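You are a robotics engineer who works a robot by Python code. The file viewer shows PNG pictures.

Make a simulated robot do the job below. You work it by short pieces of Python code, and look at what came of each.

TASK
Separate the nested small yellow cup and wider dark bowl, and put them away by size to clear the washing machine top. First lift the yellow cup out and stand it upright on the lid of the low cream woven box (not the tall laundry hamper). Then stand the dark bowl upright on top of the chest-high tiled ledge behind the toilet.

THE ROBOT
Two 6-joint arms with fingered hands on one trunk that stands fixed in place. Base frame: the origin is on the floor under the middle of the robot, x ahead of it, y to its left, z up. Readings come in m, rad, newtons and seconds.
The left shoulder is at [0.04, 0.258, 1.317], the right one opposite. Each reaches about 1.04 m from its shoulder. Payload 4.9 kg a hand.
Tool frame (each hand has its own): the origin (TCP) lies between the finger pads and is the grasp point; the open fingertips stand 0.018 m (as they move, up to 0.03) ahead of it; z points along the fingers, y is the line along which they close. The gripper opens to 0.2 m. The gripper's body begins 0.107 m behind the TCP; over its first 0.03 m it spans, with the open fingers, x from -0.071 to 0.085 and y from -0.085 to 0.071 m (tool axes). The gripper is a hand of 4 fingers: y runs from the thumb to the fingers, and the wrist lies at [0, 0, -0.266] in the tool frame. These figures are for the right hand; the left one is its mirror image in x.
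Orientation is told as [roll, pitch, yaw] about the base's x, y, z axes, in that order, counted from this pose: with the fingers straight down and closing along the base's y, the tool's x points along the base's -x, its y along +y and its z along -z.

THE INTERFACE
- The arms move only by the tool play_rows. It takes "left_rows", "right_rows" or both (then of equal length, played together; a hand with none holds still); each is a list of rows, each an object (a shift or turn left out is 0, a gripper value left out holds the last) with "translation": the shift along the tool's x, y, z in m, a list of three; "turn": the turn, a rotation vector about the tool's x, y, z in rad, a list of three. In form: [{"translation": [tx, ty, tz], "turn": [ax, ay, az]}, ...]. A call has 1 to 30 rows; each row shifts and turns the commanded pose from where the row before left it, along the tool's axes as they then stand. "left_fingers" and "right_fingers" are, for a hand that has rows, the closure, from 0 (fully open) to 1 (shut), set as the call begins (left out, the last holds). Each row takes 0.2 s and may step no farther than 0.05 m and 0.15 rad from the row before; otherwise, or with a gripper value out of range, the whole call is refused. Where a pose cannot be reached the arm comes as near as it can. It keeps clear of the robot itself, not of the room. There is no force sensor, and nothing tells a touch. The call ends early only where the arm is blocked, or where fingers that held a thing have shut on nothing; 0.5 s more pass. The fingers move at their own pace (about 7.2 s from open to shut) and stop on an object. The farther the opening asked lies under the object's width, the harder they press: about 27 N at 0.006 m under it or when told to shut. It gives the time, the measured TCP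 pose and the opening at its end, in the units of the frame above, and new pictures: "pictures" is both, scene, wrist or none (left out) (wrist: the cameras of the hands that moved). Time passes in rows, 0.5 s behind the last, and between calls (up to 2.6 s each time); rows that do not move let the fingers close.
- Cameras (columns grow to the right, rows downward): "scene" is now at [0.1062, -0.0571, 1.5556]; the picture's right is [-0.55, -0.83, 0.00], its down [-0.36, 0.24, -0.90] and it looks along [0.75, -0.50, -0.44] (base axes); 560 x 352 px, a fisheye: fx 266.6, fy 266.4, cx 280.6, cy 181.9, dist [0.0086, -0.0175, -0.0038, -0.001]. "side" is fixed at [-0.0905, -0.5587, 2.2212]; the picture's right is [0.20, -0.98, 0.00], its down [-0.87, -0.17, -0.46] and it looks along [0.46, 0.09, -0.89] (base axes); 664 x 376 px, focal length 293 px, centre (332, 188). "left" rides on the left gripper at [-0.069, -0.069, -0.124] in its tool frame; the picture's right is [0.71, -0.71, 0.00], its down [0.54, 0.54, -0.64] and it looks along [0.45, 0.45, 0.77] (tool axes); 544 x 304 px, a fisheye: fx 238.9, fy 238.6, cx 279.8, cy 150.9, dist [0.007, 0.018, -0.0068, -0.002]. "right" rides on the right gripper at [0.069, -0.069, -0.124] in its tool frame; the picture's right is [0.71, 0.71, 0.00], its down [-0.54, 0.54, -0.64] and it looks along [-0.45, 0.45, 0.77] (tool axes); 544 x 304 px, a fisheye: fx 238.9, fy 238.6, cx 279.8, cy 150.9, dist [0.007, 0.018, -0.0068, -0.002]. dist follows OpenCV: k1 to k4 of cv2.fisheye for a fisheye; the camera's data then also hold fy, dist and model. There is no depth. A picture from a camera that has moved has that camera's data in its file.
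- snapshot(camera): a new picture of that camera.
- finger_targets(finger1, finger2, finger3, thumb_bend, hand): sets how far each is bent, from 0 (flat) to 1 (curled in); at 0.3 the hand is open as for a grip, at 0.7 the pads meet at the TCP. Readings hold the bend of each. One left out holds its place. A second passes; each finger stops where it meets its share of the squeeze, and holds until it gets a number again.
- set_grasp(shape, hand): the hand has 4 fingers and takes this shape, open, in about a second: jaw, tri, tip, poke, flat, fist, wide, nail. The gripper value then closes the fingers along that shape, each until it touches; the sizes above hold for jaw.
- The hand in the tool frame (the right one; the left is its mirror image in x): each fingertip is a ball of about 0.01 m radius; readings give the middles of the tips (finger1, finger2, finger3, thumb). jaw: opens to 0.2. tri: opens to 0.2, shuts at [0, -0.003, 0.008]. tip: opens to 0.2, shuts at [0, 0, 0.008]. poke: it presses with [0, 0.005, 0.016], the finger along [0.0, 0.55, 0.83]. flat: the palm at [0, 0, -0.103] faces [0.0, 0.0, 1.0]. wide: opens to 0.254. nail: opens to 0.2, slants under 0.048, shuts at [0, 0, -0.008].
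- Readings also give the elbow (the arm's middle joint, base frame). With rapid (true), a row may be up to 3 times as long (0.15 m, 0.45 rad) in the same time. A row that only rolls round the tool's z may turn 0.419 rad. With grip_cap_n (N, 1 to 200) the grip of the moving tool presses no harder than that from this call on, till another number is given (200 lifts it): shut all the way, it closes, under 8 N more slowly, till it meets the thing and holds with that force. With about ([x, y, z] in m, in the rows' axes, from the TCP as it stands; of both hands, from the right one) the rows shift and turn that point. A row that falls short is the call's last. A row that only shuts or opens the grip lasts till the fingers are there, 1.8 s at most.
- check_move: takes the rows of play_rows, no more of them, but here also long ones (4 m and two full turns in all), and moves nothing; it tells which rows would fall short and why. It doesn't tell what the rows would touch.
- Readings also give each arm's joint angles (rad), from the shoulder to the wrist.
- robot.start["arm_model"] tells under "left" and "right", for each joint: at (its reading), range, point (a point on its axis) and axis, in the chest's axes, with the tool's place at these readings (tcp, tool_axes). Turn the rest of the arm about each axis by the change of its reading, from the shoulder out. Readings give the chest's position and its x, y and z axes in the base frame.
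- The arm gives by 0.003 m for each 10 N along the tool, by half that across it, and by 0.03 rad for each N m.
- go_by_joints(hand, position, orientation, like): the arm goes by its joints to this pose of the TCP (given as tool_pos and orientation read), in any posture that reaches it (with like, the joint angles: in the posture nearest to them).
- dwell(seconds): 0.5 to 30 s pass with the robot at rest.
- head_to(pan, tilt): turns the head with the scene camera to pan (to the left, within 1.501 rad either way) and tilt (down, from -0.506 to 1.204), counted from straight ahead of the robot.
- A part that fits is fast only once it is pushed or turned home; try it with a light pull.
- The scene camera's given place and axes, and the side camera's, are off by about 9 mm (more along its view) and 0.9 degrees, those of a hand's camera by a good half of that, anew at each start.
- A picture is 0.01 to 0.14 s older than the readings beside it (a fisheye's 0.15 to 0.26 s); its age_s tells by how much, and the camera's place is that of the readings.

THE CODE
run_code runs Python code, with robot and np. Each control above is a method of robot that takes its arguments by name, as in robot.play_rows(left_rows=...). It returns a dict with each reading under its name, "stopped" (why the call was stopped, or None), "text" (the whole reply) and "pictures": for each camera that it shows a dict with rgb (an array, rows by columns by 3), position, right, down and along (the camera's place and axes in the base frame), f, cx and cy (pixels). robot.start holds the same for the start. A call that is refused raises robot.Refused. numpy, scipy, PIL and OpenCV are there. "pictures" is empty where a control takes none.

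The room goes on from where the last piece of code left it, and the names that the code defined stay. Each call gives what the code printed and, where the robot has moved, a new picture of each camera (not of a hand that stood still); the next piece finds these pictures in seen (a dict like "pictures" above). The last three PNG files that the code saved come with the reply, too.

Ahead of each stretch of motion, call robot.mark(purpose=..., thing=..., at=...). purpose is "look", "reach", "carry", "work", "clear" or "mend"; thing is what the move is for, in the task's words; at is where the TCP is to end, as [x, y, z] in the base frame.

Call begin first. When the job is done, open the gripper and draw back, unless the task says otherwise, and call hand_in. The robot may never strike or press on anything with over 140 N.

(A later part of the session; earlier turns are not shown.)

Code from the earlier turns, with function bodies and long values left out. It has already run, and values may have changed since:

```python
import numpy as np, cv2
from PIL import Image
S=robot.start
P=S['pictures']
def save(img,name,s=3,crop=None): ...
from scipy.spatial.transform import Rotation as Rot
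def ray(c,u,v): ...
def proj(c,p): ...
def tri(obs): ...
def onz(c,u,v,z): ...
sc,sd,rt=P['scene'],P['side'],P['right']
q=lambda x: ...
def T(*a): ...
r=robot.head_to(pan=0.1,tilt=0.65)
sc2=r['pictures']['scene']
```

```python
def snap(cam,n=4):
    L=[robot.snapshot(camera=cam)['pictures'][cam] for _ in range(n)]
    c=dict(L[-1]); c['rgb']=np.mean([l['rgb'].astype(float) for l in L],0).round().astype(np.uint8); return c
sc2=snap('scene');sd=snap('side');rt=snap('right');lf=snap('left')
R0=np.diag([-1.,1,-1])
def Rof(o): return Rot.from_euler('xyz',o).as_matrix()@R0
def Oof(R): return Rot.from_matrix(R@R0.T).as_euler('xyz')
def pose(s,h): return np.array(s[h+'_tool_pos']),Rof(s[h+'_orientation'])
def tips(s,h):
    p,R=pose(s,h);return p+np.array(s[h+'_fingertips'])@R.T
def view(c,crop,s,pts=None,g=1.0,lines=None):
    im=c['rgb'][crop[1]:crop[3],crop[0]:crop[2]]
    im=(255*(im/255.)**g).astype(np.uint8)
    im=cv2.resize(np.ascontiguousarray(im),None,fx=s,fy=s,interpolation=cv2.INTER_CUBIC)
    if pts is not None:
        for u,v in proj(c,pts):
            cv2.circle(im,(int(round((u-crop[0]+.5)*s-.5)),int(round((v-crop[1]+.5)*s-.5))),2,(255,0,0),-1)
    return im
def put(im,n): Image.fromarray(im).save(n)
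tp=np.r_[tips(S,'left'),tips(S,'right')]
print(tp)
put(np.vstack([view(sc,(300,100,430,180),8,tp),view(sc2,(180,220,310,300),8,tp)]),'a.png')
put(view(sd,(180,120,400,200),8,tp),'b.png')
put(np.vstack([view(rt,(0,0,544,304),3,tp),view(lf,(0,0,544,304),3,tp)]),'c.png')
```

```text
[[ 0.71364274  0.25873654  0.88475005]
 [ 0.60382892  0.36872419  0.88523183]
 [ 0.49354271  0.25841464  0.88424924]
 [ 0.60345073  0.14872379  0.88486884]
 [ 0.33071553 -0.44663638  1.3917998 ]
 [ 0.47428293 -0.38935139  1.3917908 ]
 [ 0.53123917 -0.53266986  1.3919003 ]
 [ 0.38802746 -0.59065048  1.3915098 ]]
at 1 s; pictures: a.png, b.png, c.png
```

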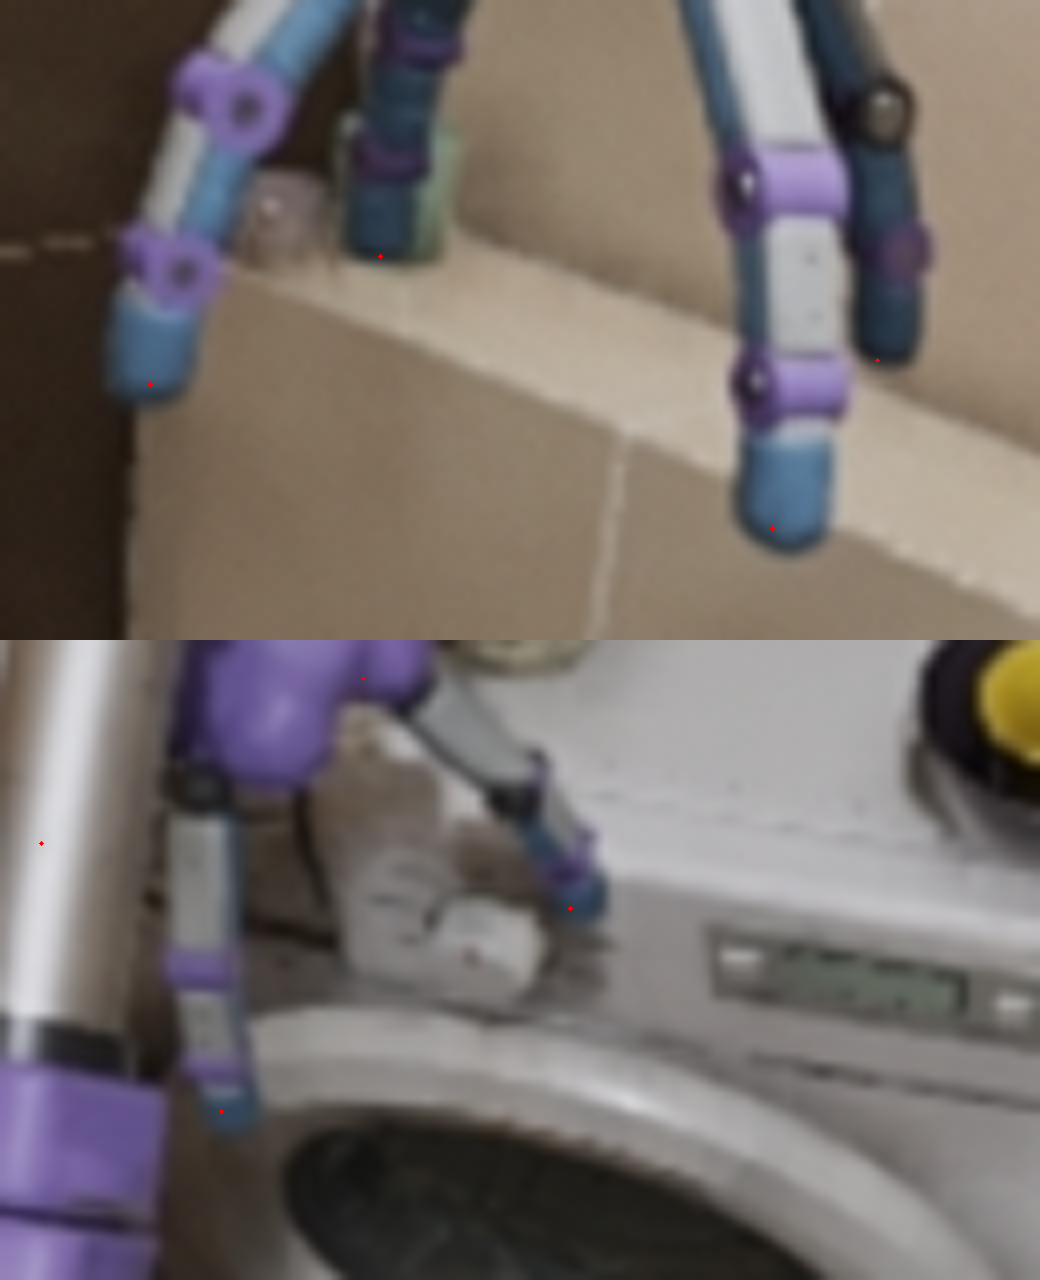

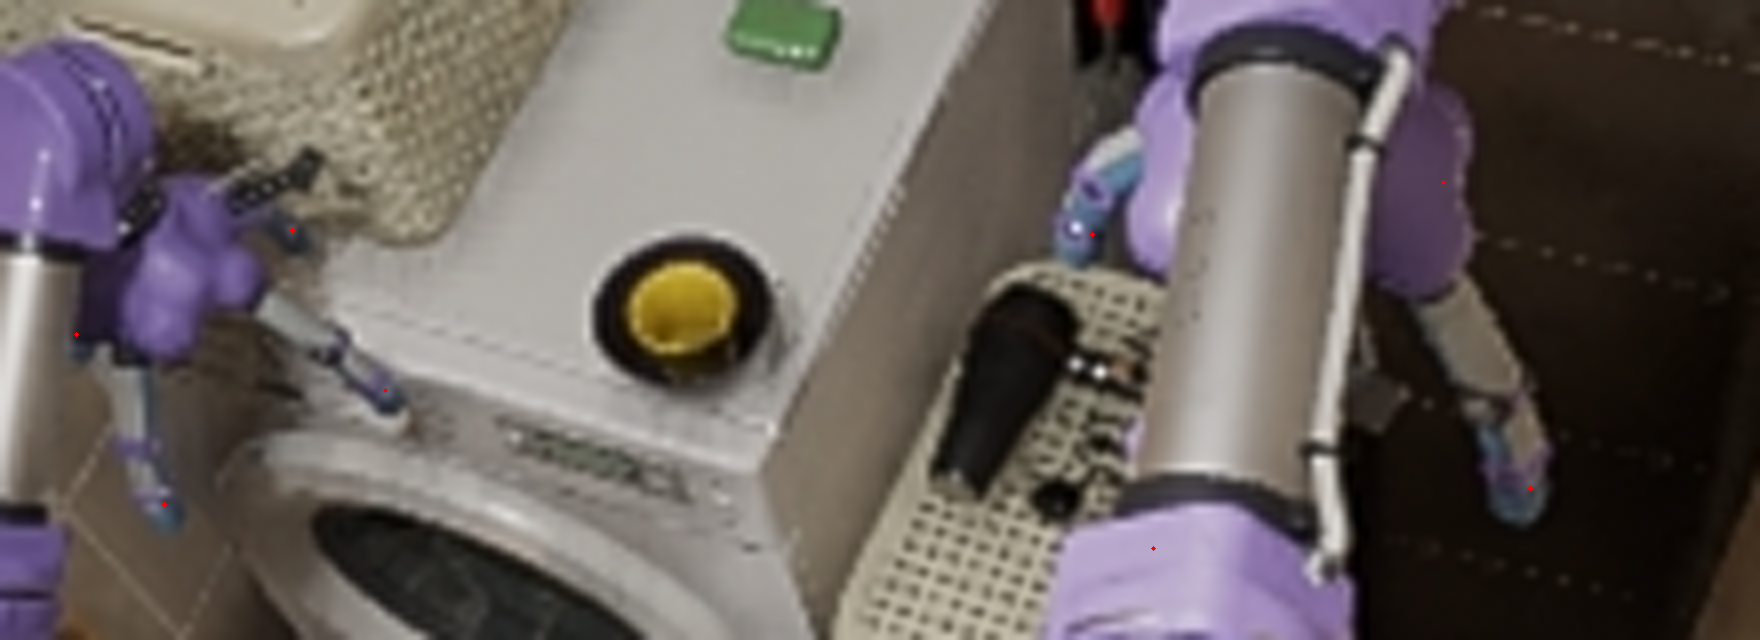

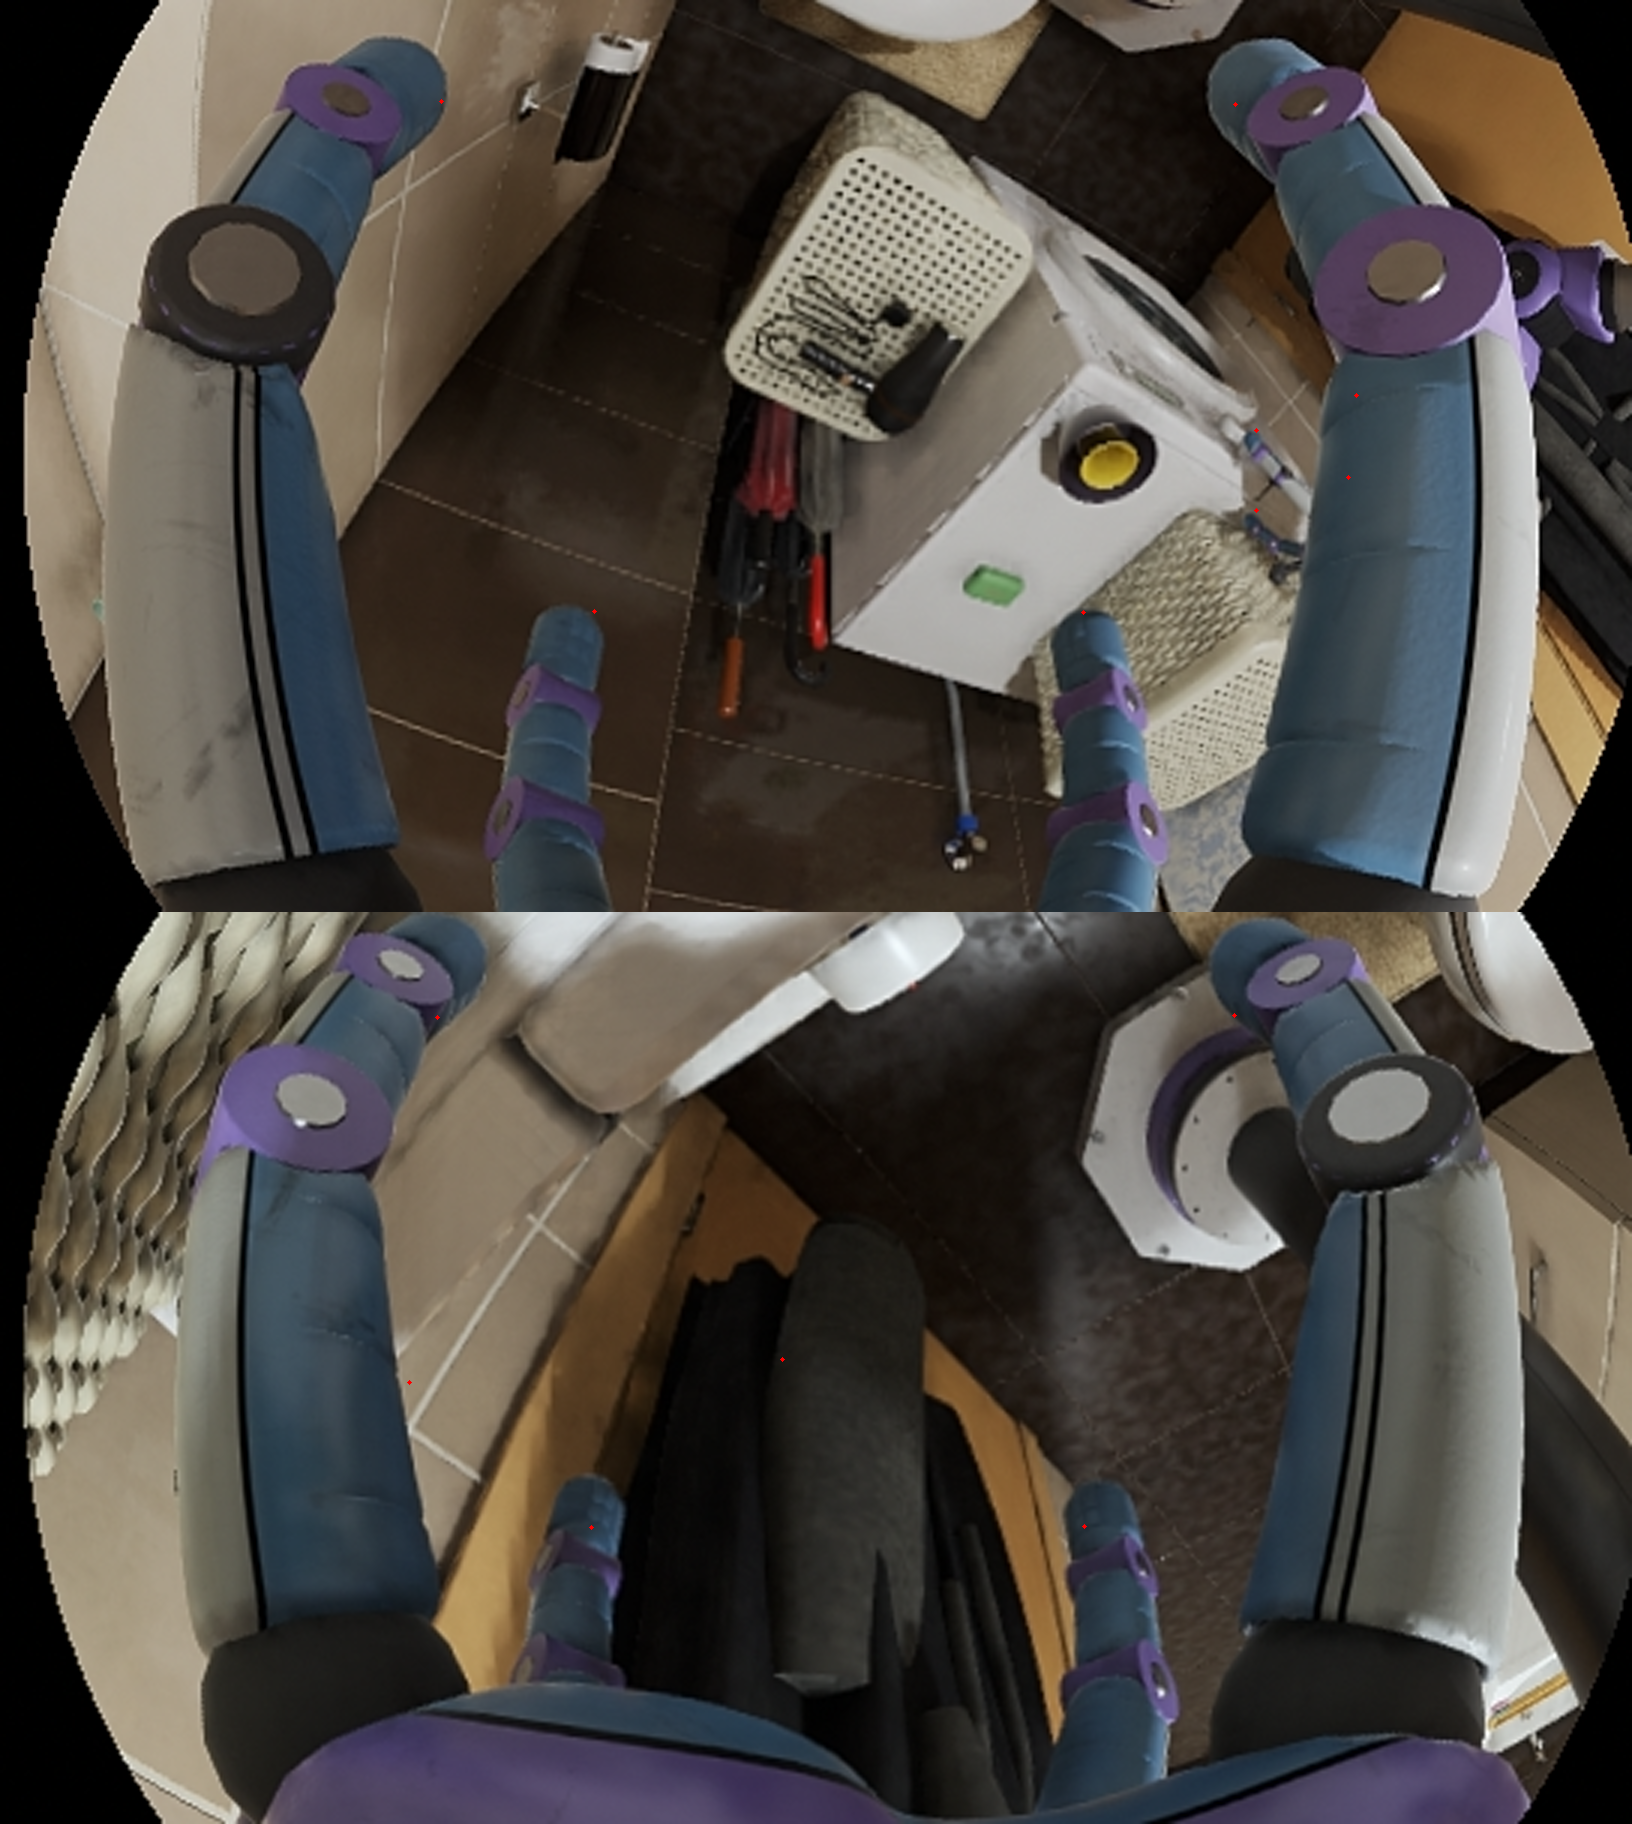

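```python
from scipy.optimize import least_squares
for c,n in[(sc,'scene'),(sc2,'scene'),(sd,'side'),(rt,'right'),(lf,'left')]: c['name']=n
names=['scene','side','right','left']
def corr(c,e):
    M=np.c_[c['right'],c['down'],c['along']]
    U,_,Vt=np.linalg.svd(M);M=U@Vt
    M2=M@Rot.from_rotvec(e[3:]).as_matrix()
    d=dict(c);d['position']=c['position']+M@e[:3];d['right'],d['down'],d['along']=M2.T;return d
def px(u,v,s=3,o=(0,0)): return np.array([(u+.5)/s-.5+o[0],(v+.5)/s-.5+o[1]])
TL,TR=tips(S,'left'),tips(S,'right')
known=[(rt,TR[3],px(398,87),1.2),(rt,TR[0],px(1256,87),1.2),(rt,TR[2],px(570,638),1),(rt,TR[1],px(1085,642),1),
(lf,TL[0],px(440,46),1.2),(lf,TL[3],px(1258,51),1.2),(lf,TL[2],px(591,594),1),(lf,TL[1],px(1098,601),1),
(sc,TR[1],px(150,365,8,(300,100)),.8),(sc,TR[2],px(382,232,8,(300,100)),.8),(sc,TR[0],px(787,507,8,(300,100)),.8),(sc,TR[3],px(888,333,8,(300,100)),.8),
(sc2,TL[3],px(583,257,8,(180,220)),.6),(sc2,TL[2],px(233,470,8,(180,220)),.6),
(sd,TL[0],px(297,240,8,(180,120)),.7),(sd,TL[2],px(167,517,8,(180,120)),.6),(sd,TL[3],px(388,400,8,(180,120)),.6),(sd,TR[1],px(1078,245,8,(180,120)),.6),(sd,TR[3],px(1517,500,8,(180,120)),.6),
(rt,TL[3],px(1253,439),.8),(rt,TL[0],px(1252,521),.8)]
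feat={'cup':[(sc,511,904),(sd,796,475),(rt,1109,465),(sc2,941,681)],
'soap':[(sc,456,781),(sd,833,371),(rt,993,585),(sc2,925,552)],
'wmbr':[(sc,523,675),(sd,935,302),(rt,833,641),(sc2,1020,479)],
'wmfr':[(sc,604,977),(sd,825,536),(rt,1087,365),(sc2,991,777)],
'valve':[(sc,313,563),(sd,800,157),(rt,966,824),(sc2,851,310)],
'umb':[(sc,595,559),(sd,1009,251),(rt,728,711),(sc2,1128,394)],
'red':[(sd,319,59),(sc2,384,107)],
'ledgeb':[(sc2,1522,362),(sd,1298,291)],
'seam':[(sc,1135,460),(sd,1270,478),(sc2,1660,515)],
'floorc':[(sc,920,925),(sc2,1253,880),(rt,608,182)],
'wmfloor':[(sc2,933,1026),(sd,876,692),(rt,975,158)],
'flush':[(sc,1296,682),(sd,1210,705)],
}
feat={k:[(c,px(u,v)) for c,u,v in L] for k,L in feat.items()}
def BA():
    ks=list(feat)
    x0=np.r_[np.zeros(24),np.concatenate([tri([(c,*p) for c,p in feat[k]])[0] for k in ks])]
    def res(x):
        E={n:x[6*i:6*i+6] for i,n in enumerate(names)};r=[]
        for n in names:
            f=1 if n in('scene','side') else .6
            r+=list(E[n]/(f*np.array([.005,.005,.009,.01,.01,.01])))
        cache={}
        def C(c):
            if id(c) not in cache: cache[id(c)]=corr(c,E[c['name']])
            return cache[id(c)]
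        for c,p,uv,s in known: r+=list((proj(C(c),p)[0]-uv)/s)
        for i,k in enumerate(ks):
            for c,uv in feat[k]: r+=list((proj(C(c),x[24+3*i:27+3*i])[0]-uv)/.6)
        return np.array(r)
    o=least_squares(res,x0,loss='soft_l1',f_scale=1.5)
    E={n:o.x[6*i:6*i+6] for i,n in enumerate(names)}
    for n in names: print(n,E[n].round(4))
    for i,k in enumerate(ks): print(k,tri([(corr(c,E[c['name']]),*p) for c,p in feat[k]]))
    print(o.fun[24:24+2*len(known)].round(1))
    return E
E=BA()
C=lambda c:corr(c,E[c['name']])
put(np.hstack([view(sc2,(288,205,340,255),14,g=.7),view(rt,(344,128,396,178),14,g=.7)]),'a.png')
put(np.hstack([view(sc,(145,280,197,330),14,g=.7),view(sd,(240,134,292,184),14,g=.7)]),'b.png')
```

```text
scene [-0.0006 -0.0025  0.0023 -0.0116 -0.0018  0.0093]
side [ 0.0037 -0.0024 -0.0142  0.0011  0.0004  0.005 ]
right [ 0.0011 -0.0019  0.0129  0.0124  0.0101 -0.0012]
left [-0.0031  0.0081  0.0072  0.0007 -0.0002  0.0004]
cup (array([ 0.7002, -0.0347,  0.9084]), [[0.0, 0.1], [-0.1, 0.0], [-0.1, 0.1], [0.1, 0.0]])
soap (array([ 0.983 , -0.0168,  0.8597]), [[-0.2, 0.6], [0.4, -0.0], [0.3, 0.5], [0.3, 0.0]])
wmbr (array([ 1.2191, -0.1702,  0.8372]), [[-0.5, 0.1], [0.4, 0.5], [0.0, 0.4], [0.1, -0.2]])
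wmfr (array([ 0.6261, -0.0951,  0.8356]), [[-0.3, -1.0], [-0.5, -0.0], [-0.5, -0.2], [0.1, 0.9]])
valve (array([1.3269, 0.1126, 1.0743]), [[-0.3, 0.5], [0.4, -0.5], [0.6, -0.3], [0.5, -0.2]])
umb (array([ 1.2268, -0.3265,  0.9993]), [[-0.6, -0.0], [0.3, 0.2], [0.1, 0.2], [0.4, 0.1]])
red (array([0.8638, 0.5598, 1.5045]), [[-0.3, -0.1], [0.3, 0.1]])
ledgeb (array([ 0.9573, -0.8168,  1.2528]), [[-0.0, -0.1], [0.0, 0.1]])
seam (array([ 0.6114, -0.7931,  1.2509]), [[0.1, 0.3], [0.0, 0.1], [0.0, -0.5]])
floorc (array([ 0.942 , -0.8097,  0.0313]), [[0.2, 0.9], [0.0, -1.5], [-0.0, -0.7]])
wmfloor (array([ 0.6086, -0.0981,  0.0404]), [[-0.1, -0.2], [0.1, -0.0], [0.1, -0.2]])
flush (array([ 0.3384, -0.7671,  1.1037]), [[0.4, 0.4], [0.0, -0.5]])
[-5.000e-01  3.000e-01  5.000e-01  1.300e+00 -4.000e-01 -1.300e+00
  2.000e-01 -1.900e+00 -2.000e-01  1.600e+00  1.000e-01  8.000e-01
  1.705e+02 -4.000e-01 -1.688e+02 -1.800e+00  9.000e-01  1.000e-01
  4.000e-01  2.000e-01 -8.000e-01 -1.000e-01 -5.000e-01  4.000e-01
 -6.000e-01 -8.000e-01 -0.000e+00 -1.900e+00 -9.000e-01  6.000e-01
  0.000e+00 -3.000e-01 -6.000e-01  4.000e-01  1.100e+00  6.000e-01
 -3.000e-01 -9.000e-01  1.000e-01  3.000e-01  2.000e-01 -3.000e-01]
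at 1 s; pictures: a.png, b.png
```

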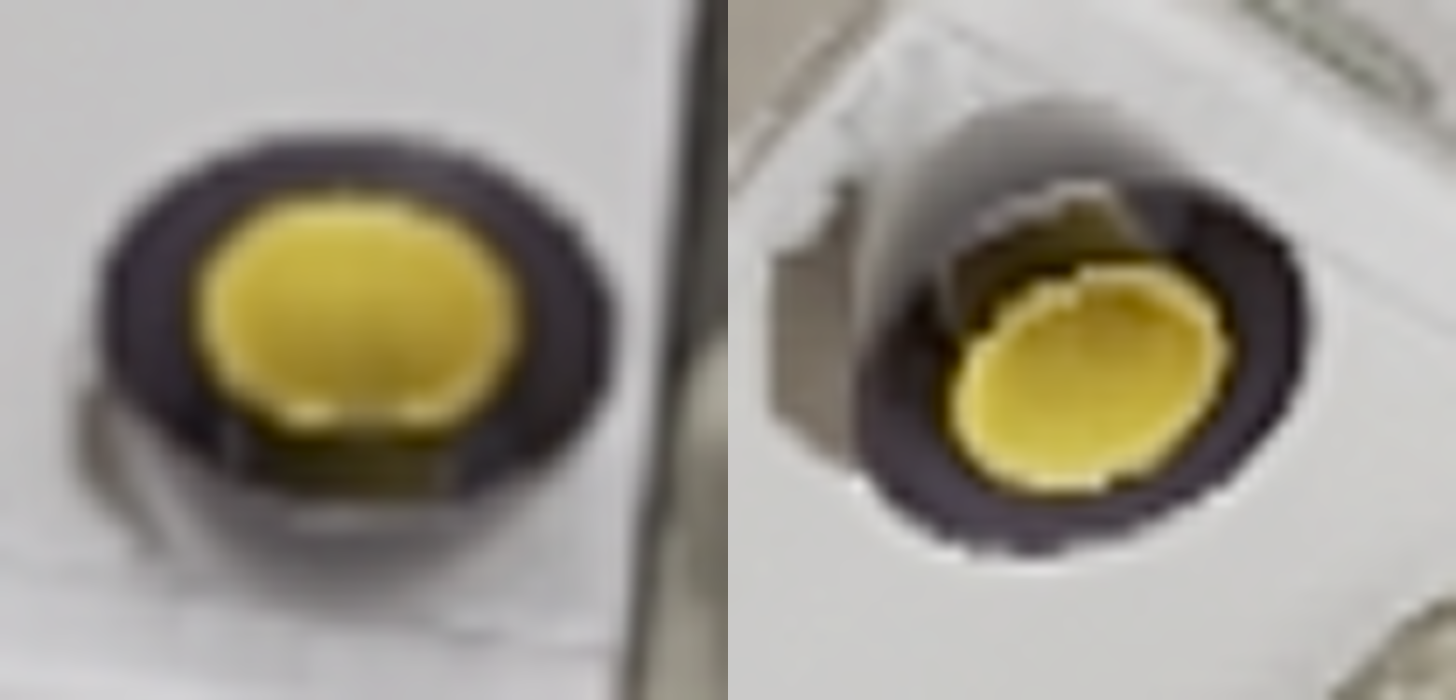

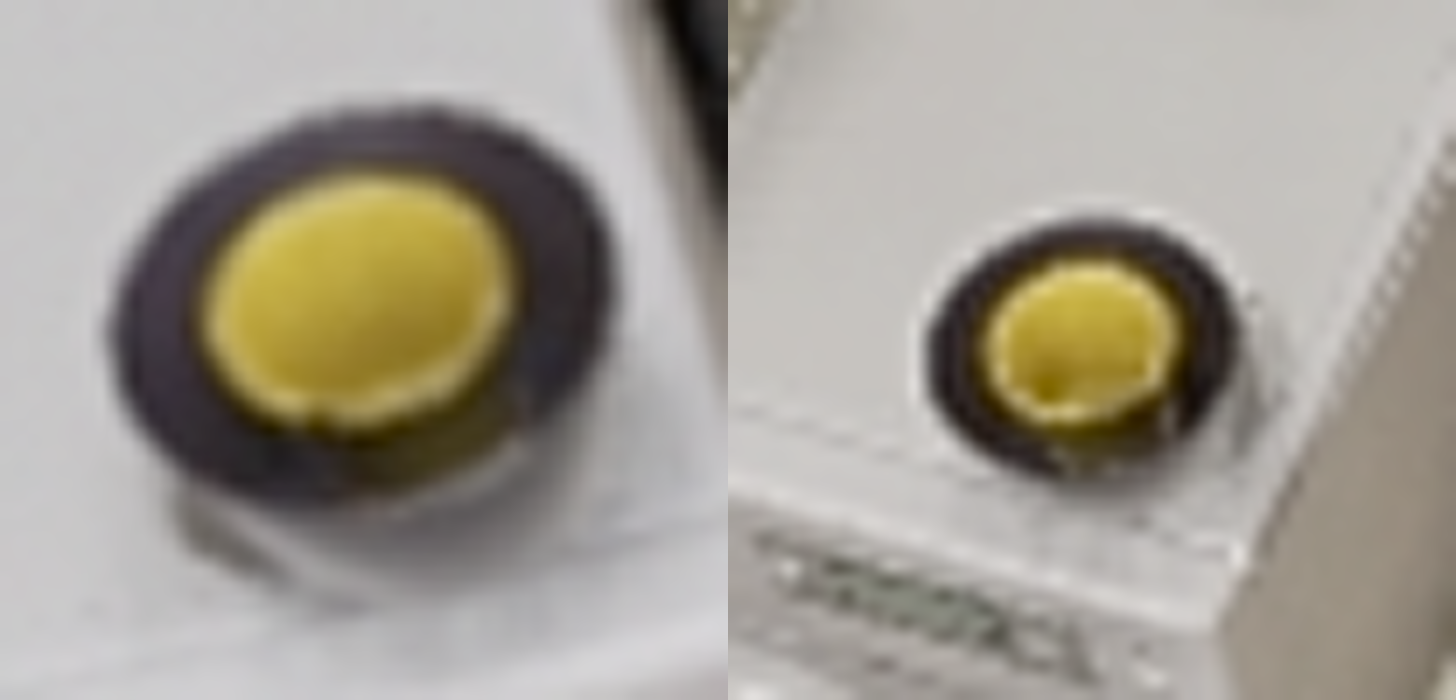

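```python
known[6]=(lf,TL[1],px(591,594),1);known[7]=(lf,TL[2],px(1098,601),1)
E=BA()
def circ(c,r,n=48):
    a=np.linspace(0,2*np.pi,n,endpoint=False);return np.c_[c[0]+r*np.cos(a),c[1]+r*np.sin(a),np.full(n,c[2])]
def fitc(obs,x0):
    def res(x):
        r=[]
        for c,pts in obs:
            cc=C(c)
            for u,v in pts:
                d=ray(cc,u,v);t=(x[2]-cc['position'][2])/d[2];p=cc['position']+d*t
                r.append((np.hypot(*(p[:2]-x[:2]))-x[3])/t*cc['f'])
        return np.array(r)
    o=least_squares(res,x0,loss='soft_l1',x_scale=.01);return o.x.round(4),o.fun.std()
f1=lambda L:[px(u,v,14,(288,205)) for u,v in L]
f2=lambda L:[px(u-728,v,14,(344,128)) for u,v in L]
f3=lambda L:[px(u,v,14,(145,280)) for u,v in L]
f4=lambda L:[px(u-728,v,14,(240,134)) for u,v in L]
cupobs=[(sc2,f1([(196,310),(355,193),(520,315),(360,430),(240,228),(475,230),(475,398)])),(rt,f2([(950,410),(1055,490),(1226,350),(1130,263),(1180,440),(1010,305)])),(sc,f3([(203,315),(375,172),(513,280),(345,428),(250,215),(470,378)])),(sd,f4([(985,350),(1095,260),(1177,335),(1065,425)]))]
bowlobs=[(sc2,f1([(98,310),(350,132),(617,330),(175,185),(540,195),(550,455),(165,440)])),(rt,f2([(857,410),(1020,555),(1310,310),(1180,182),(1230,465),(900,505),(1280,225)])),(sc,f3([(108,335),(400,102),(620,270),(300,508),(190,180),(560,150),(150,440),(580,385)])),(sd,f4([(925,360),(1100,218),(1240,340),(1065,482),(975,260),(1200,255),(965,440)]))]
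cup,e=fitc(cupobs,[.7,-.035,.91,.035]);print(cup,e)
bowl,e=fitc(bowlobs,[.7,-.035,.91,.06]);print(bowl,e)
pts=np.r_[circ(cup,cup[3]),circ(bowl,bowl[3]),circ([*bowl[:2],.845],.03)]
put(np.vstack([np.hstack([view(C(sc2),(288,205,340,255),14,pts,g=.7),view(C(rt),(344,128,396,178),14,pts,g=.7)]),np.hstack([view(C(sc),(145,280,197,330),14,pts,g=.7),view(C(sd),(240,134,292,184),14,pts,g=.7)])]),'a.png')
put(np.hstack([view(sc2,(155,100,290,235),7),view(sd,(150,40,285,175),7)]),'b.png')
```

```text
scene [-0.0006 -0.0025  0.0023 -0.0116 -0.0018  0.0093]
side [ 0.0037 -0.0024 -0.0142  0.0011  0.0004  0.005 ]
right [ 0.0011 -0.0019  0.0129  0.0124  0.0101 -0.0012]
left [-0.0022  0.0083  0.0076  0.0016 -0.0017 -0.0057]
cup (array([ 0.7002, -0.0347,  0.9084]), [[0.0, 0.1], [-0.1, 0.0], [-0.1, 0.1], [0.1, 0.0]])
soap (array([ 0.983 , -0.0168,  0.8597]), [[-0.2, 0.6], [0.4, -0.0], [0.3, 0.5], [0.3, 0.0]])
wmbr (array([ 1.2191, -0.1702,  0.8372]), [[-0.5, 0.1], [0.4, 0.5], [0.0, 0.4], [0.1, -0.2]])
wmfr (array([ 0.6261, -0.0951,  0.8356]), [[-0.3, -1.0], [-0.5, -0.0], [-0.5, -0.2], [0.1, 0.9]])
valve (array([1.3269, 0.1126, 1.0743]), [[-0.3, 0.5], [0.4, -0.5], [0.6, -0.3], [0.5, -0.2]])
umb (array([ 1.2268, -0.3265,  0.9993]), [[-0.6, -0.0], [0.3, 0.2], [0.1, 0.2], [0.4, 0.1]])
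red (array([0.8638, 0.5598, 1.5045]), [[-0.3, -0.1], [0.3, 0.1]])
ledgeb (array([ 0.9573, -0.8168,  1.2528]), [[-0.0, -0.1], [0.0, 0.1]])
seam (array([ 0.6114, -0.7931,  1.2509]), [[0.1, 0.3], [0.0, 0.1], [0.0, -0.5]])
floorc (array([ 0.942 , -0.8097,  0.0313]), [[0.2, 0.9], [0.0, -1.5], [-0.0, -0.7]])
wmfloor (array([ 0.6086, -0.0981,  0.0404]), [[-0.1, -0.2], [0.1, -0.0], [0.1, -0.2]])
flush (array([ 0.3384, -0.7671,  1.1037]), [[0.4, 0.4], [0.0, -0.5]])
[-0.5  0.3  0.5  1.3 -0.4 -1.3  0.2 -1.9 -0.5  0.7  0.2  0.8 -0.8 -0.
  0.9 -2.1  0.9  0.1  0.4  0.2 -0.8 -0.1 -0.5  0.4 -0.6 -0.8 -0.  -1.9
 -0.9  0.6  0.  -0.3 -0.6  0.4  1.1  0.6 -0.3 -0.9  0.1  0.3  0.2 -0.3]
[ 0.7006 -0.0344  0.9087  0.0371] 0.2533792117221619
[ 0.6995 -0.0351  0.908   0.0599] 0.42404925137235977
at 1 s; pictures: a.png, b.png
```

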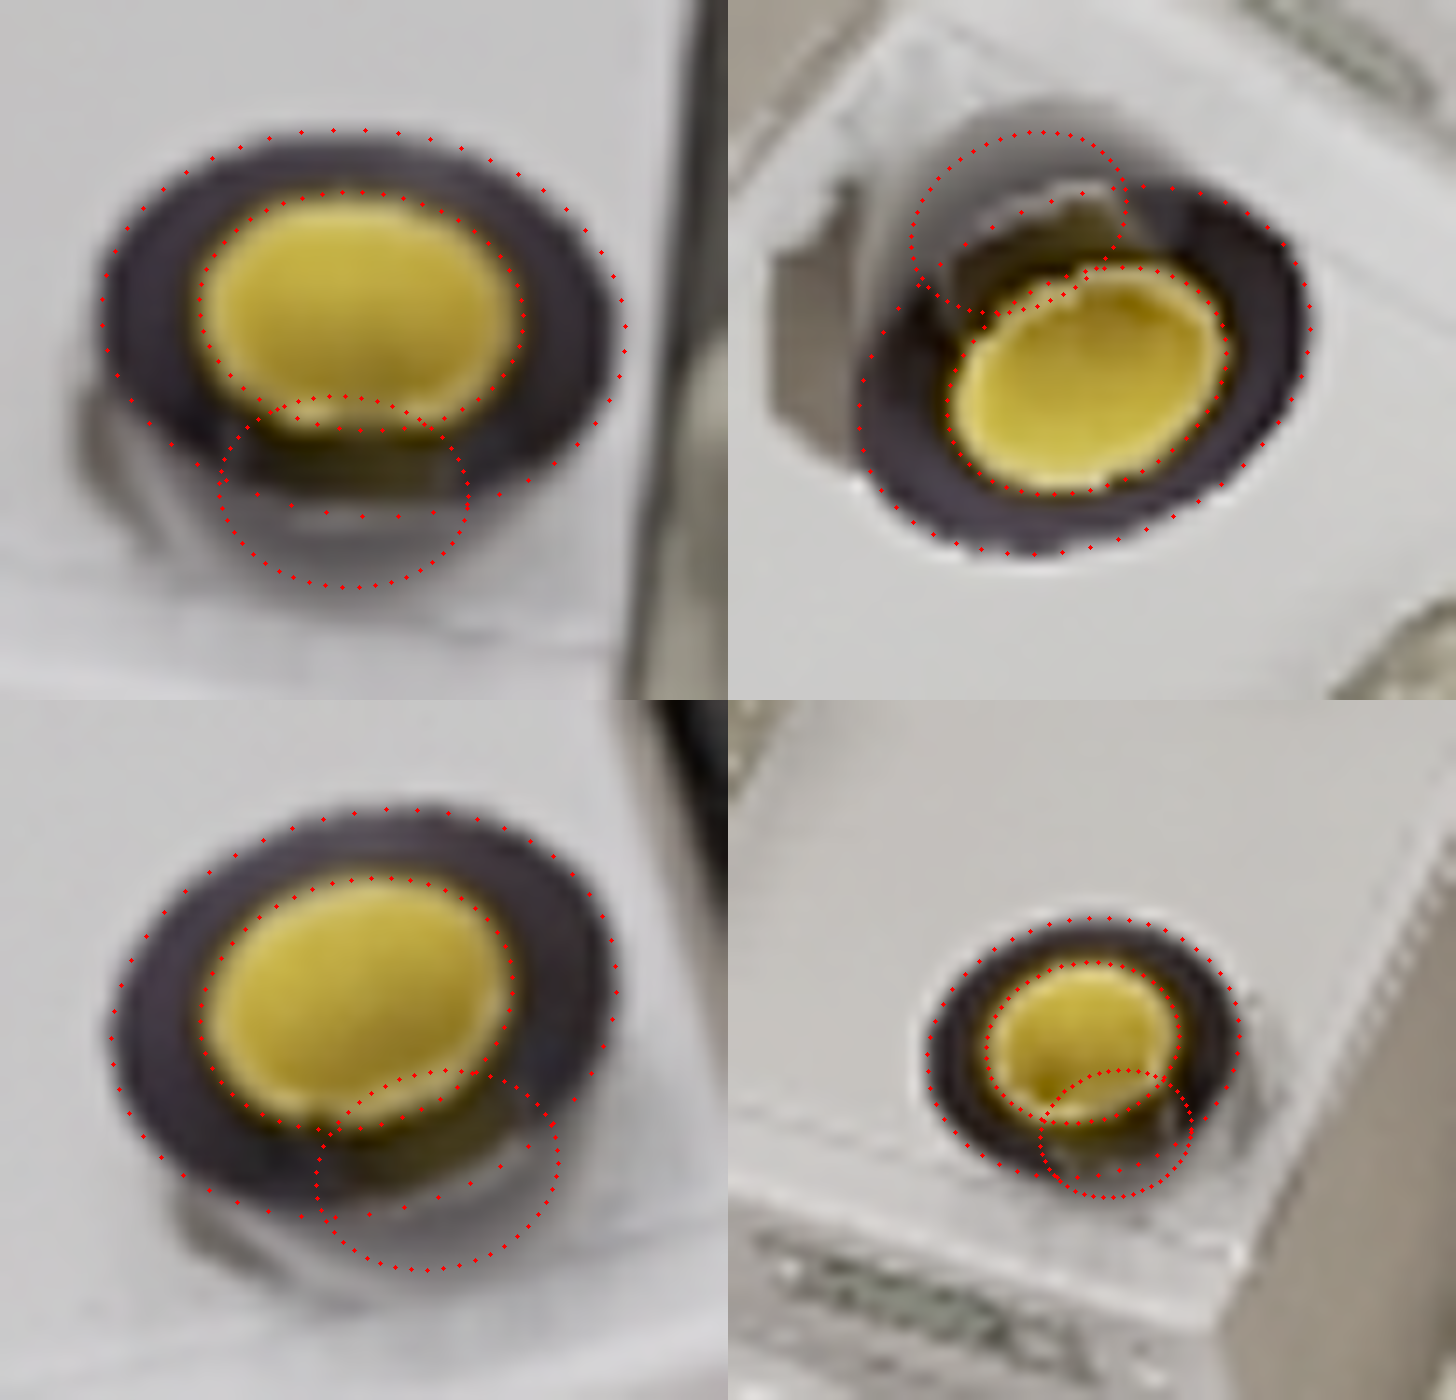

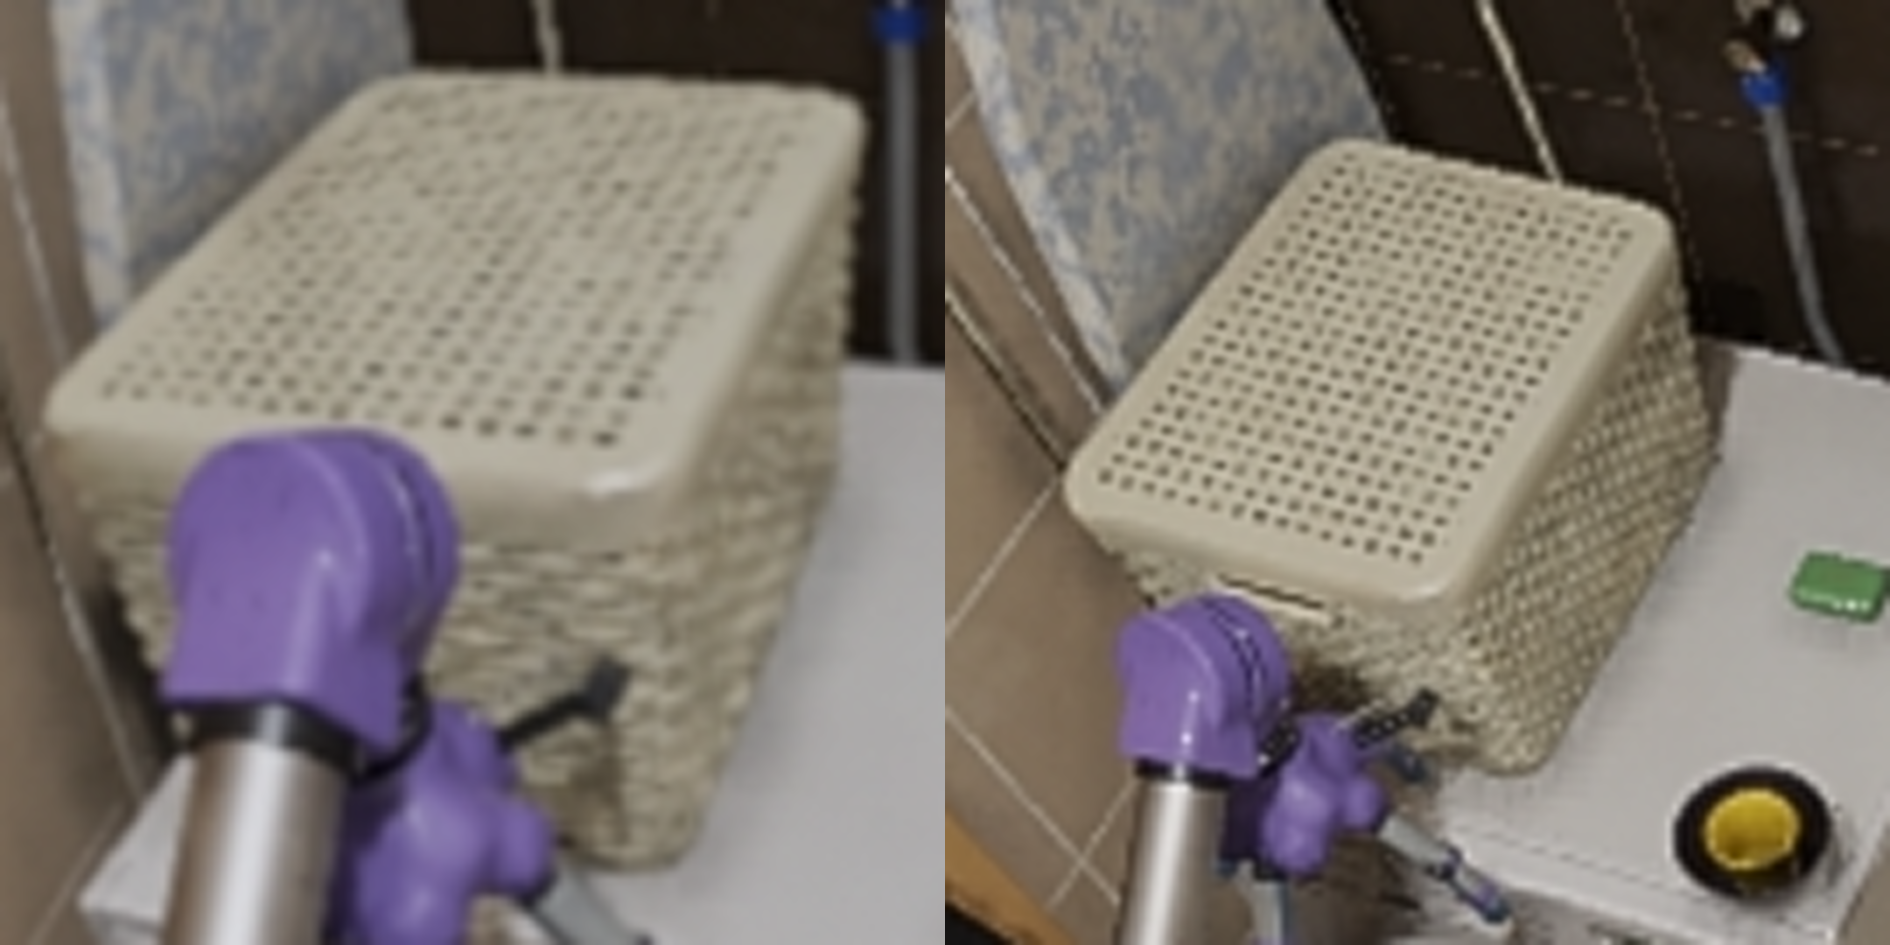

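```python
g1=lambda u,v:px(u,v,7,(155,100)); g2=lambda u,v:px(u-945,v,7,(150,40))
for a,b in[((112,389),(1107,479)),((605,437),(1415,556)),((565,434),(1393,551)),((526,430),(1371,545)),((489,428),(1349,540)),((452,424),(1325,534)),((855,100),(1665,213)),((385,80),(1335,143)),((665,862),(1535,768)),((83,908),(0,0))][:-1]:
    print(tri([(C(sc2),*g1(*a)),(C(sd),*g2(*b))]))
for u,v in [(1298,291),(1405,310),(1270,478),(1390,503),(1175,1068),(1338,1120)]: print('ledge',onz(C(sd),*px(u,v),1.251))
print('green cup',onz(C(sd),*px(1355,355),1.251))
AM=S['arm_model'];CH=np.array([0,0,1.317])
def fk(h,qq):
    m=AM[h];R=np.eye(3);t=np.zeros(3);pts=[]
    for i in range(7):
        a=np.array(m['axis'][i]);p=np.array(m['point'][i]);pts.append(R@p+t+CH)
        if np.linalg.norm(a)<.5: continue
        Ri=Rot.from_rotvec(a/np.linalg.norm(a)*(qq[i]-m['at'][i])).as_matrix()
        t=t+R@(p-Ri@p);R=R@Ri
    return R@np.array(m['tcp'])+t+CH,R@np.array(m['tool_axes']).T,np.array(pts)
idx=[0,1,3,4,5,6]
def ik(h,p,R,q0):
    rg=np.array(AM[h]['range'])[idx]
    def full(x): z=np.zeros(7);z[idx]=x;return z
    def res(x):
        a,B,_=fk(h,full(x));return np.r_[a-p,.3*Rot.from_matrix(B@R.T).as_rotvec()]
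    o=least_squares(res,np.clip(np.array(q0)[idx],rg[:,0]+1e-4,rg[:,1]-1e-4),bounds=(rg[:,0],rg[:,1]))
    return full(o.x),np.linalg.norm(o.fun)
qL=S['left_joint angles'];qR=S['right_joint angles']
for pit in (0,-.15,-.3,-.45):
  for p in ([.7,-.035,.9],[.7,-.035,1.0],[.72,0.05,1.2],[.80,.28,1.2],[.80,.28,1.16],[.84,.28,1.2]):
    qq,e=ik('left',np.array(p),Rof([0,pit,0]),qL);print(pit,p,qq.round(2),round(e,4),fk('left',qq)[2][3].round(2))
```

```text
(array([0.7859, 0.4396, 1.1036]), [[0.0, 0.0], [-0.0, -0.0]])
(array([0.7612, 0.1928, 1.1025]), [[-0.0, -0.0], [0.0, 0.0]])
(array([0.7634, 0.2108, 1.1015]), [[0.0, 0.0], [-0.0, -0.0]])
(array([0.7662, 0.2289, 1.1009]), [[0.1, 0.0], [-0.0, -0.0]])
(array([0.7679, 0.2464, 1.1003]), [[0.0, 0.0], [-0.0, -0.0]])
(array([0.7683, 0.2637, 1.1018]), [[-0.1, -0.1], [0.1, 0.1]])
(array([1.1287, 0.1268, 1.1021]), [[-0.4, -0.4], [0.3, 0.3]])
(array([1.1675, 0.4274, 1.0944]), [[0.4, 0.3], [-0.4, -0.2]])
(array([0.7695, 0.1907, 0.8329]), [[0.0, 0.1], [-0.0, -0.0]])
ledge [ 0.9595 -0.8172  1.251 ]
ledge [ 0.9512 -0.9749  1.251 ]
ledge [ 0.6118 -0.793   1.251 ]
ledge [ 0.6025 -0.9493  1.251 ]
ledge [-0.0948 -0.7375  1.251 ]
ledge [-0.1078 -0.8934  1.251 ]
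green cup [ 0.8489 -0.9025  1.251 ]
0 [0.7, -0.035, 0.9] [ 0.98 -0.4   0.    0.66  2.24  2.1  -1.97] 0.0201 [0.34 0.11 1.15]
0 [0.7, -0.035, 1.0] [ 1.08 -0.4   0.    0.75  2.08  2.42 -2.18] 0.0288 [0.36 0.11 1.18]
0 [0.72, 0.05, 1.2] [ 1.49 -0.3   0.    0.53  1.82  2.86 -2.58] 0.028 [0.4  0.15 1.32]
0 [0.8, 0.28, 1.2] [ 1.68  0.03  0.    0.17  2.27  2.34 -2.47] 0.0007 [0.41 0.27 1.39]
0 [0.8, 0.28, 1.16] [ 1.5   0.03  0.    0.41  2.18  2.47 -2.56] 0.0 [0.41 0.27 1.32]
0 [0.84, 0.28, 1.2] [ 1.67  0.03  0.    0.17  2.35  2.22 -2.39] 0.0302 [0.41 0.27 1.39]
-0.15 [0.7, -0.035, 0.9] [ 0.85 -0.4   0.    0.88  2.23  2.05 -2.  ] 0.0421 [0.32 0.11 1.11]
-0.15 [0.7, -0.035, 1.0] [ 0.96 -0.4   0.    0.95  2.08  2.36 -2.19] 0.0508 [0.34 0.11 1.15]
-0.15 [0.72, 0.05, 1.2] [ 1.25 -0.36  0.    0.97  1.65  2.86 -2.64] 0.0337 [0.38 0.13 1.24]
-0.15 [0.8, 0.28, 1.2] [ 1.36  0.03  0.    0.8   2.01  2.69 -2.74] 0.0 [0.41 0.27 1.27]
-0.15 [0.8, 0.28, 1.16] [ 1.27  0.03  0.    0.86  2.08  2.62 -2.67] 0.0 [0.41 0.27 1.24]
-0.15 [0.84, 0.28, 1.2] [ 1.67  0.03  0.    0.17  2.43  2.09 -2.31] 0.0005 [0.41 0.27 1.39]
-0.3 [0.7, -0.035, 0.9] [ 0.73 -0.4   0.    1.07  2.26  1.94 -2.01] 0.0621 [0.29 0.11 1.08]
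-0.3 [0.7, -0.035, 1.0] [ 0.85 -0.4   0.    1.14  2.13  2.25 -2.19] 0.0713 [0.32 0.11 1.11]
-0.3 [0.72, 0.05, 1.2] [ 1.08 -0.4   0.    1.28  1.53  2.86 -2.73] 0.0161 [0.36 0.11 1.18]
-0.3 [0.8, 0.28, 1.2] [ 1.21  0.04  0.    1.08  2.07  2.64 -2.69] 0.0 [0.4  0.27 1.22]
-0.3 [0.8, 0.28, 1.16] [ 1.13  0.04  0.    1.12  2.15  2.55 -2.61] 0.0 [0.39 0.27 1.19]
-0.3 [0.84, 0.28, 1.2] [ 1.34  0.03  0.    0.81  2.29  2.35 -2.47] 0.0 [0.41 0.27 1.26]
-0.45 [0.7, -0.035, 0.9] [ 0.6  -0.4   0.    1.23  2.34  1.79 -2.02] 0.0796 [0.26 0.11 1.05]
-0.45 [0.7, -0.035, 1.0] [ 0.74 -0.4   0.    1.3   2.21  2.11 -2.17] 0.0898 [0.3  0.11 1.08]
-0.45 [0.72, 0.05, 1.2] [ 1.01 -0.4   0.    1.43  1.64  2.74 -2.67] 0.0263 [0.35 0.11 1.16]
-0.45 [0.8, 0.28, 1.2] [ 1.09  0.04  0.    1.29  2.19  2.5  -2.57] 0.0 [0.39 0.27 1.17]
-0.45 [0.8, 0.28, 1.16] [ 1.02  0.04  0.    1.32  2.26  2.41 -2.5 ] 0.0 [0.37 0.27 1.15]
-0.45 [0.84, 0.28, 1.2] [ 1.19  0.04  0.    1.08  2.33  2.29 -2.42] 0.0 [0.4  0.27 1.21]
at 1 s; pictures: none, as the robot has not moved
```

```python
def toolplane(c,s,h,u,v,ax,val):
    p,R=pose(s,h);cc=C(c);o=R.T@(cc['position']-p);d=R.T@ray(cc,u,v);return (o+d*(val-o[ax])/d[ax]).round(4)
for u,v in[(245,265),(345,97)]: print('thumb',toolplane(rt,S,'right',*px(u,v),0,.013))
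for u,v in[(1406,272),(1305,102)]: print('f1',toolplane(rt,S,'right',*px(u,v),1,-.013))
for u,v in[(503,820),(520,692)]: print('f3',toolplane(rt,S,'right',*px(u,v),1,-.013))
for u,v in[(1148,822),(1132,698)]: print('f2',toolplane(rt,S,'right',*px(u,v),0,.013))
for u,v in[(992,340),(968,402),(1040,262)]: print('f2 sc',toolplane(sc,S,'right',*px(u,v),0,.013))
put(view(sc,(300,0,450,180),7),'a.png')
for az in (90,120,135,150,180):
  for tl in (0,.15,.3):
    a=np.radians(az);e=np.array([np.cos(a),np.sin(a),0])
    R=Rot.from_rotvec(e*tl).as_matrix()@Rof([0,0,a-np.pi/2])
    out=[]
    for z in (.9,1.0):
        qq,er=ik('left',np.r_[cup[:2],z]+e*.035,R,qL);out+=[qq.round(2),round(er,4)]
    print(az,tl,(-R[:,2]).round(2),*out)
```

```text
thumb [ 0.013  -0.09   -0.0619]
thumb [ 0.013  -0.1029 -0.0266]
f1 [ 0.0897 -0.013  -0.0629]
f1 [ 0.102  -0.013  -0.0273]
f3 [-0.0843 -0.013  -0.0626]
f3 [-0.0978 -0.013  -0.0239]
f2 [ 0.013   0.0824 -0.0632]
f2 [ 0.013   0.0941 -0.0268]
f2 sc [ 0.013   0.0943 -0.0587]
f2 sc [ 0.013   0.1083 -0.0195]
f2 sc [ 0.013   0.0649 -0.1074]
90 0 [-0. -0.  1.] [ 0.86 -0.4   0.    0.87  2.1   2.21 -2.1 ] 0.0024 [ 0.97 -0.4   0.    0.94  1.9   2.55 -2.34] 0.0106
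90 0.15 [ 0.15 -0.    0.99] [ 1.07 -0.36  0.    0.52  2.25  2.19 -2.03] 0.0 [ 1.11 -0.38  0.    0.69  1.97  2.59 -2.31] 0.0
90 0.3 [ 0.3  -0.    0.96] [ 1.26 -0.33  0.    0.17  2.43  2.08 -1.95] 0.0193 [ 1.39 -0.34  0.    0.17  2.33  2.33 -2.08] 0.0086
120 0 [-0. -0.  1.] [ 0.83 -0.4   0.    0.93  2.07  2.27 -1.62] 0.0142 [ 0.94 -0.4   0.    0.99  1.84  2.64 -1.89] 0.0225
120 0.15 [0.13 0.07 0.99] [ 0.91 -0.37  0.    0.8   2.16  2.33 -1.63] 0.0 [ 0.99 -0.39  0.    0.91  1.84  2.75 -1.95] 0.0
120 0.3 [0.26 0.15 0.96] [ 1.07 -0.31  0.    0.51  2.39  2.27 -1.57] 0.0 [ 1.11 -0.32  0.    0.69  2.06  2.73 -1.88] 0.0
135 0 [-0. -0.  1.] [ 0.82 -0.4   0.    0.93  2.08  2.28 -1.37] 0.0209 [ 0.94 -0.4   0.    1.    1.83  2.66 -1.65] 0.0293
135 0.15 [0.11 0.11 0.99] [ 0.85 -0.38  0.    0.9   2.14  2.36 -1.39] 0.0 [ 0.94 -0.4   0.    1.    1.81  2.78 -1.72] 0.0
135 0.3 [0.21 0.21 0.96] [ 0.93 -0.31  0.    0.75  2.34  2.36 -1.38] 0.0 [ 1.   -0.33  0.    0.88  1.99  2.81 -1.7 ] 0.0
150 0 [-0. -0.  1.] [ 0.83 -0.4   0.    0.92  2.09  2.29 -1.1 ] 0.0276 [ 0.94 -0.4   0.    0.99  1.84  2.67 -1.39] 0.0361
150 0.15 [0.07 0.13 0.99] [ 0.79 -0.4   0.    0.99  2.13  2.35 -1.14] 0.0 [ 0.9  -0.4   0.    1.05  1.84  2.76 -1.44] 0.0073
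150 0.3 [0.15 0.26 0.96] [ 0.83 -0.33  0.    0.92  2.32  2.37 -1.14] 0.0 [ 0.92 -0.35  0.    1.03  1.99  2.8  -1.44] 0.0
180 0 [-0. -0.  1.] [ 0.86 -0.4   0.    0.85  2.14  2.26 -0.53] 0.039 [ 0.97 -0.4   0.    0.93  1.91  2.63 -0.8 ] 0.0476
180 0.15 [0.   0.15 0.99] [ 0.76 -0.4   0.    1.04  2.2   2.28 -0.58] 0.018 [ 0.87 -0.4   0.    1.1   1.97  2.65 -0.83] 0.0266
180 0.3 [0.   0.3  0.96] [ 0.68 -0.39  0.    1.16  2.31  2.27 -0.58] 0.0 [ 0.79 -0.4   0.    1.23  2.08  2.63 -0.8 ] 0.0049
at 1 s; pictures: a.png
```

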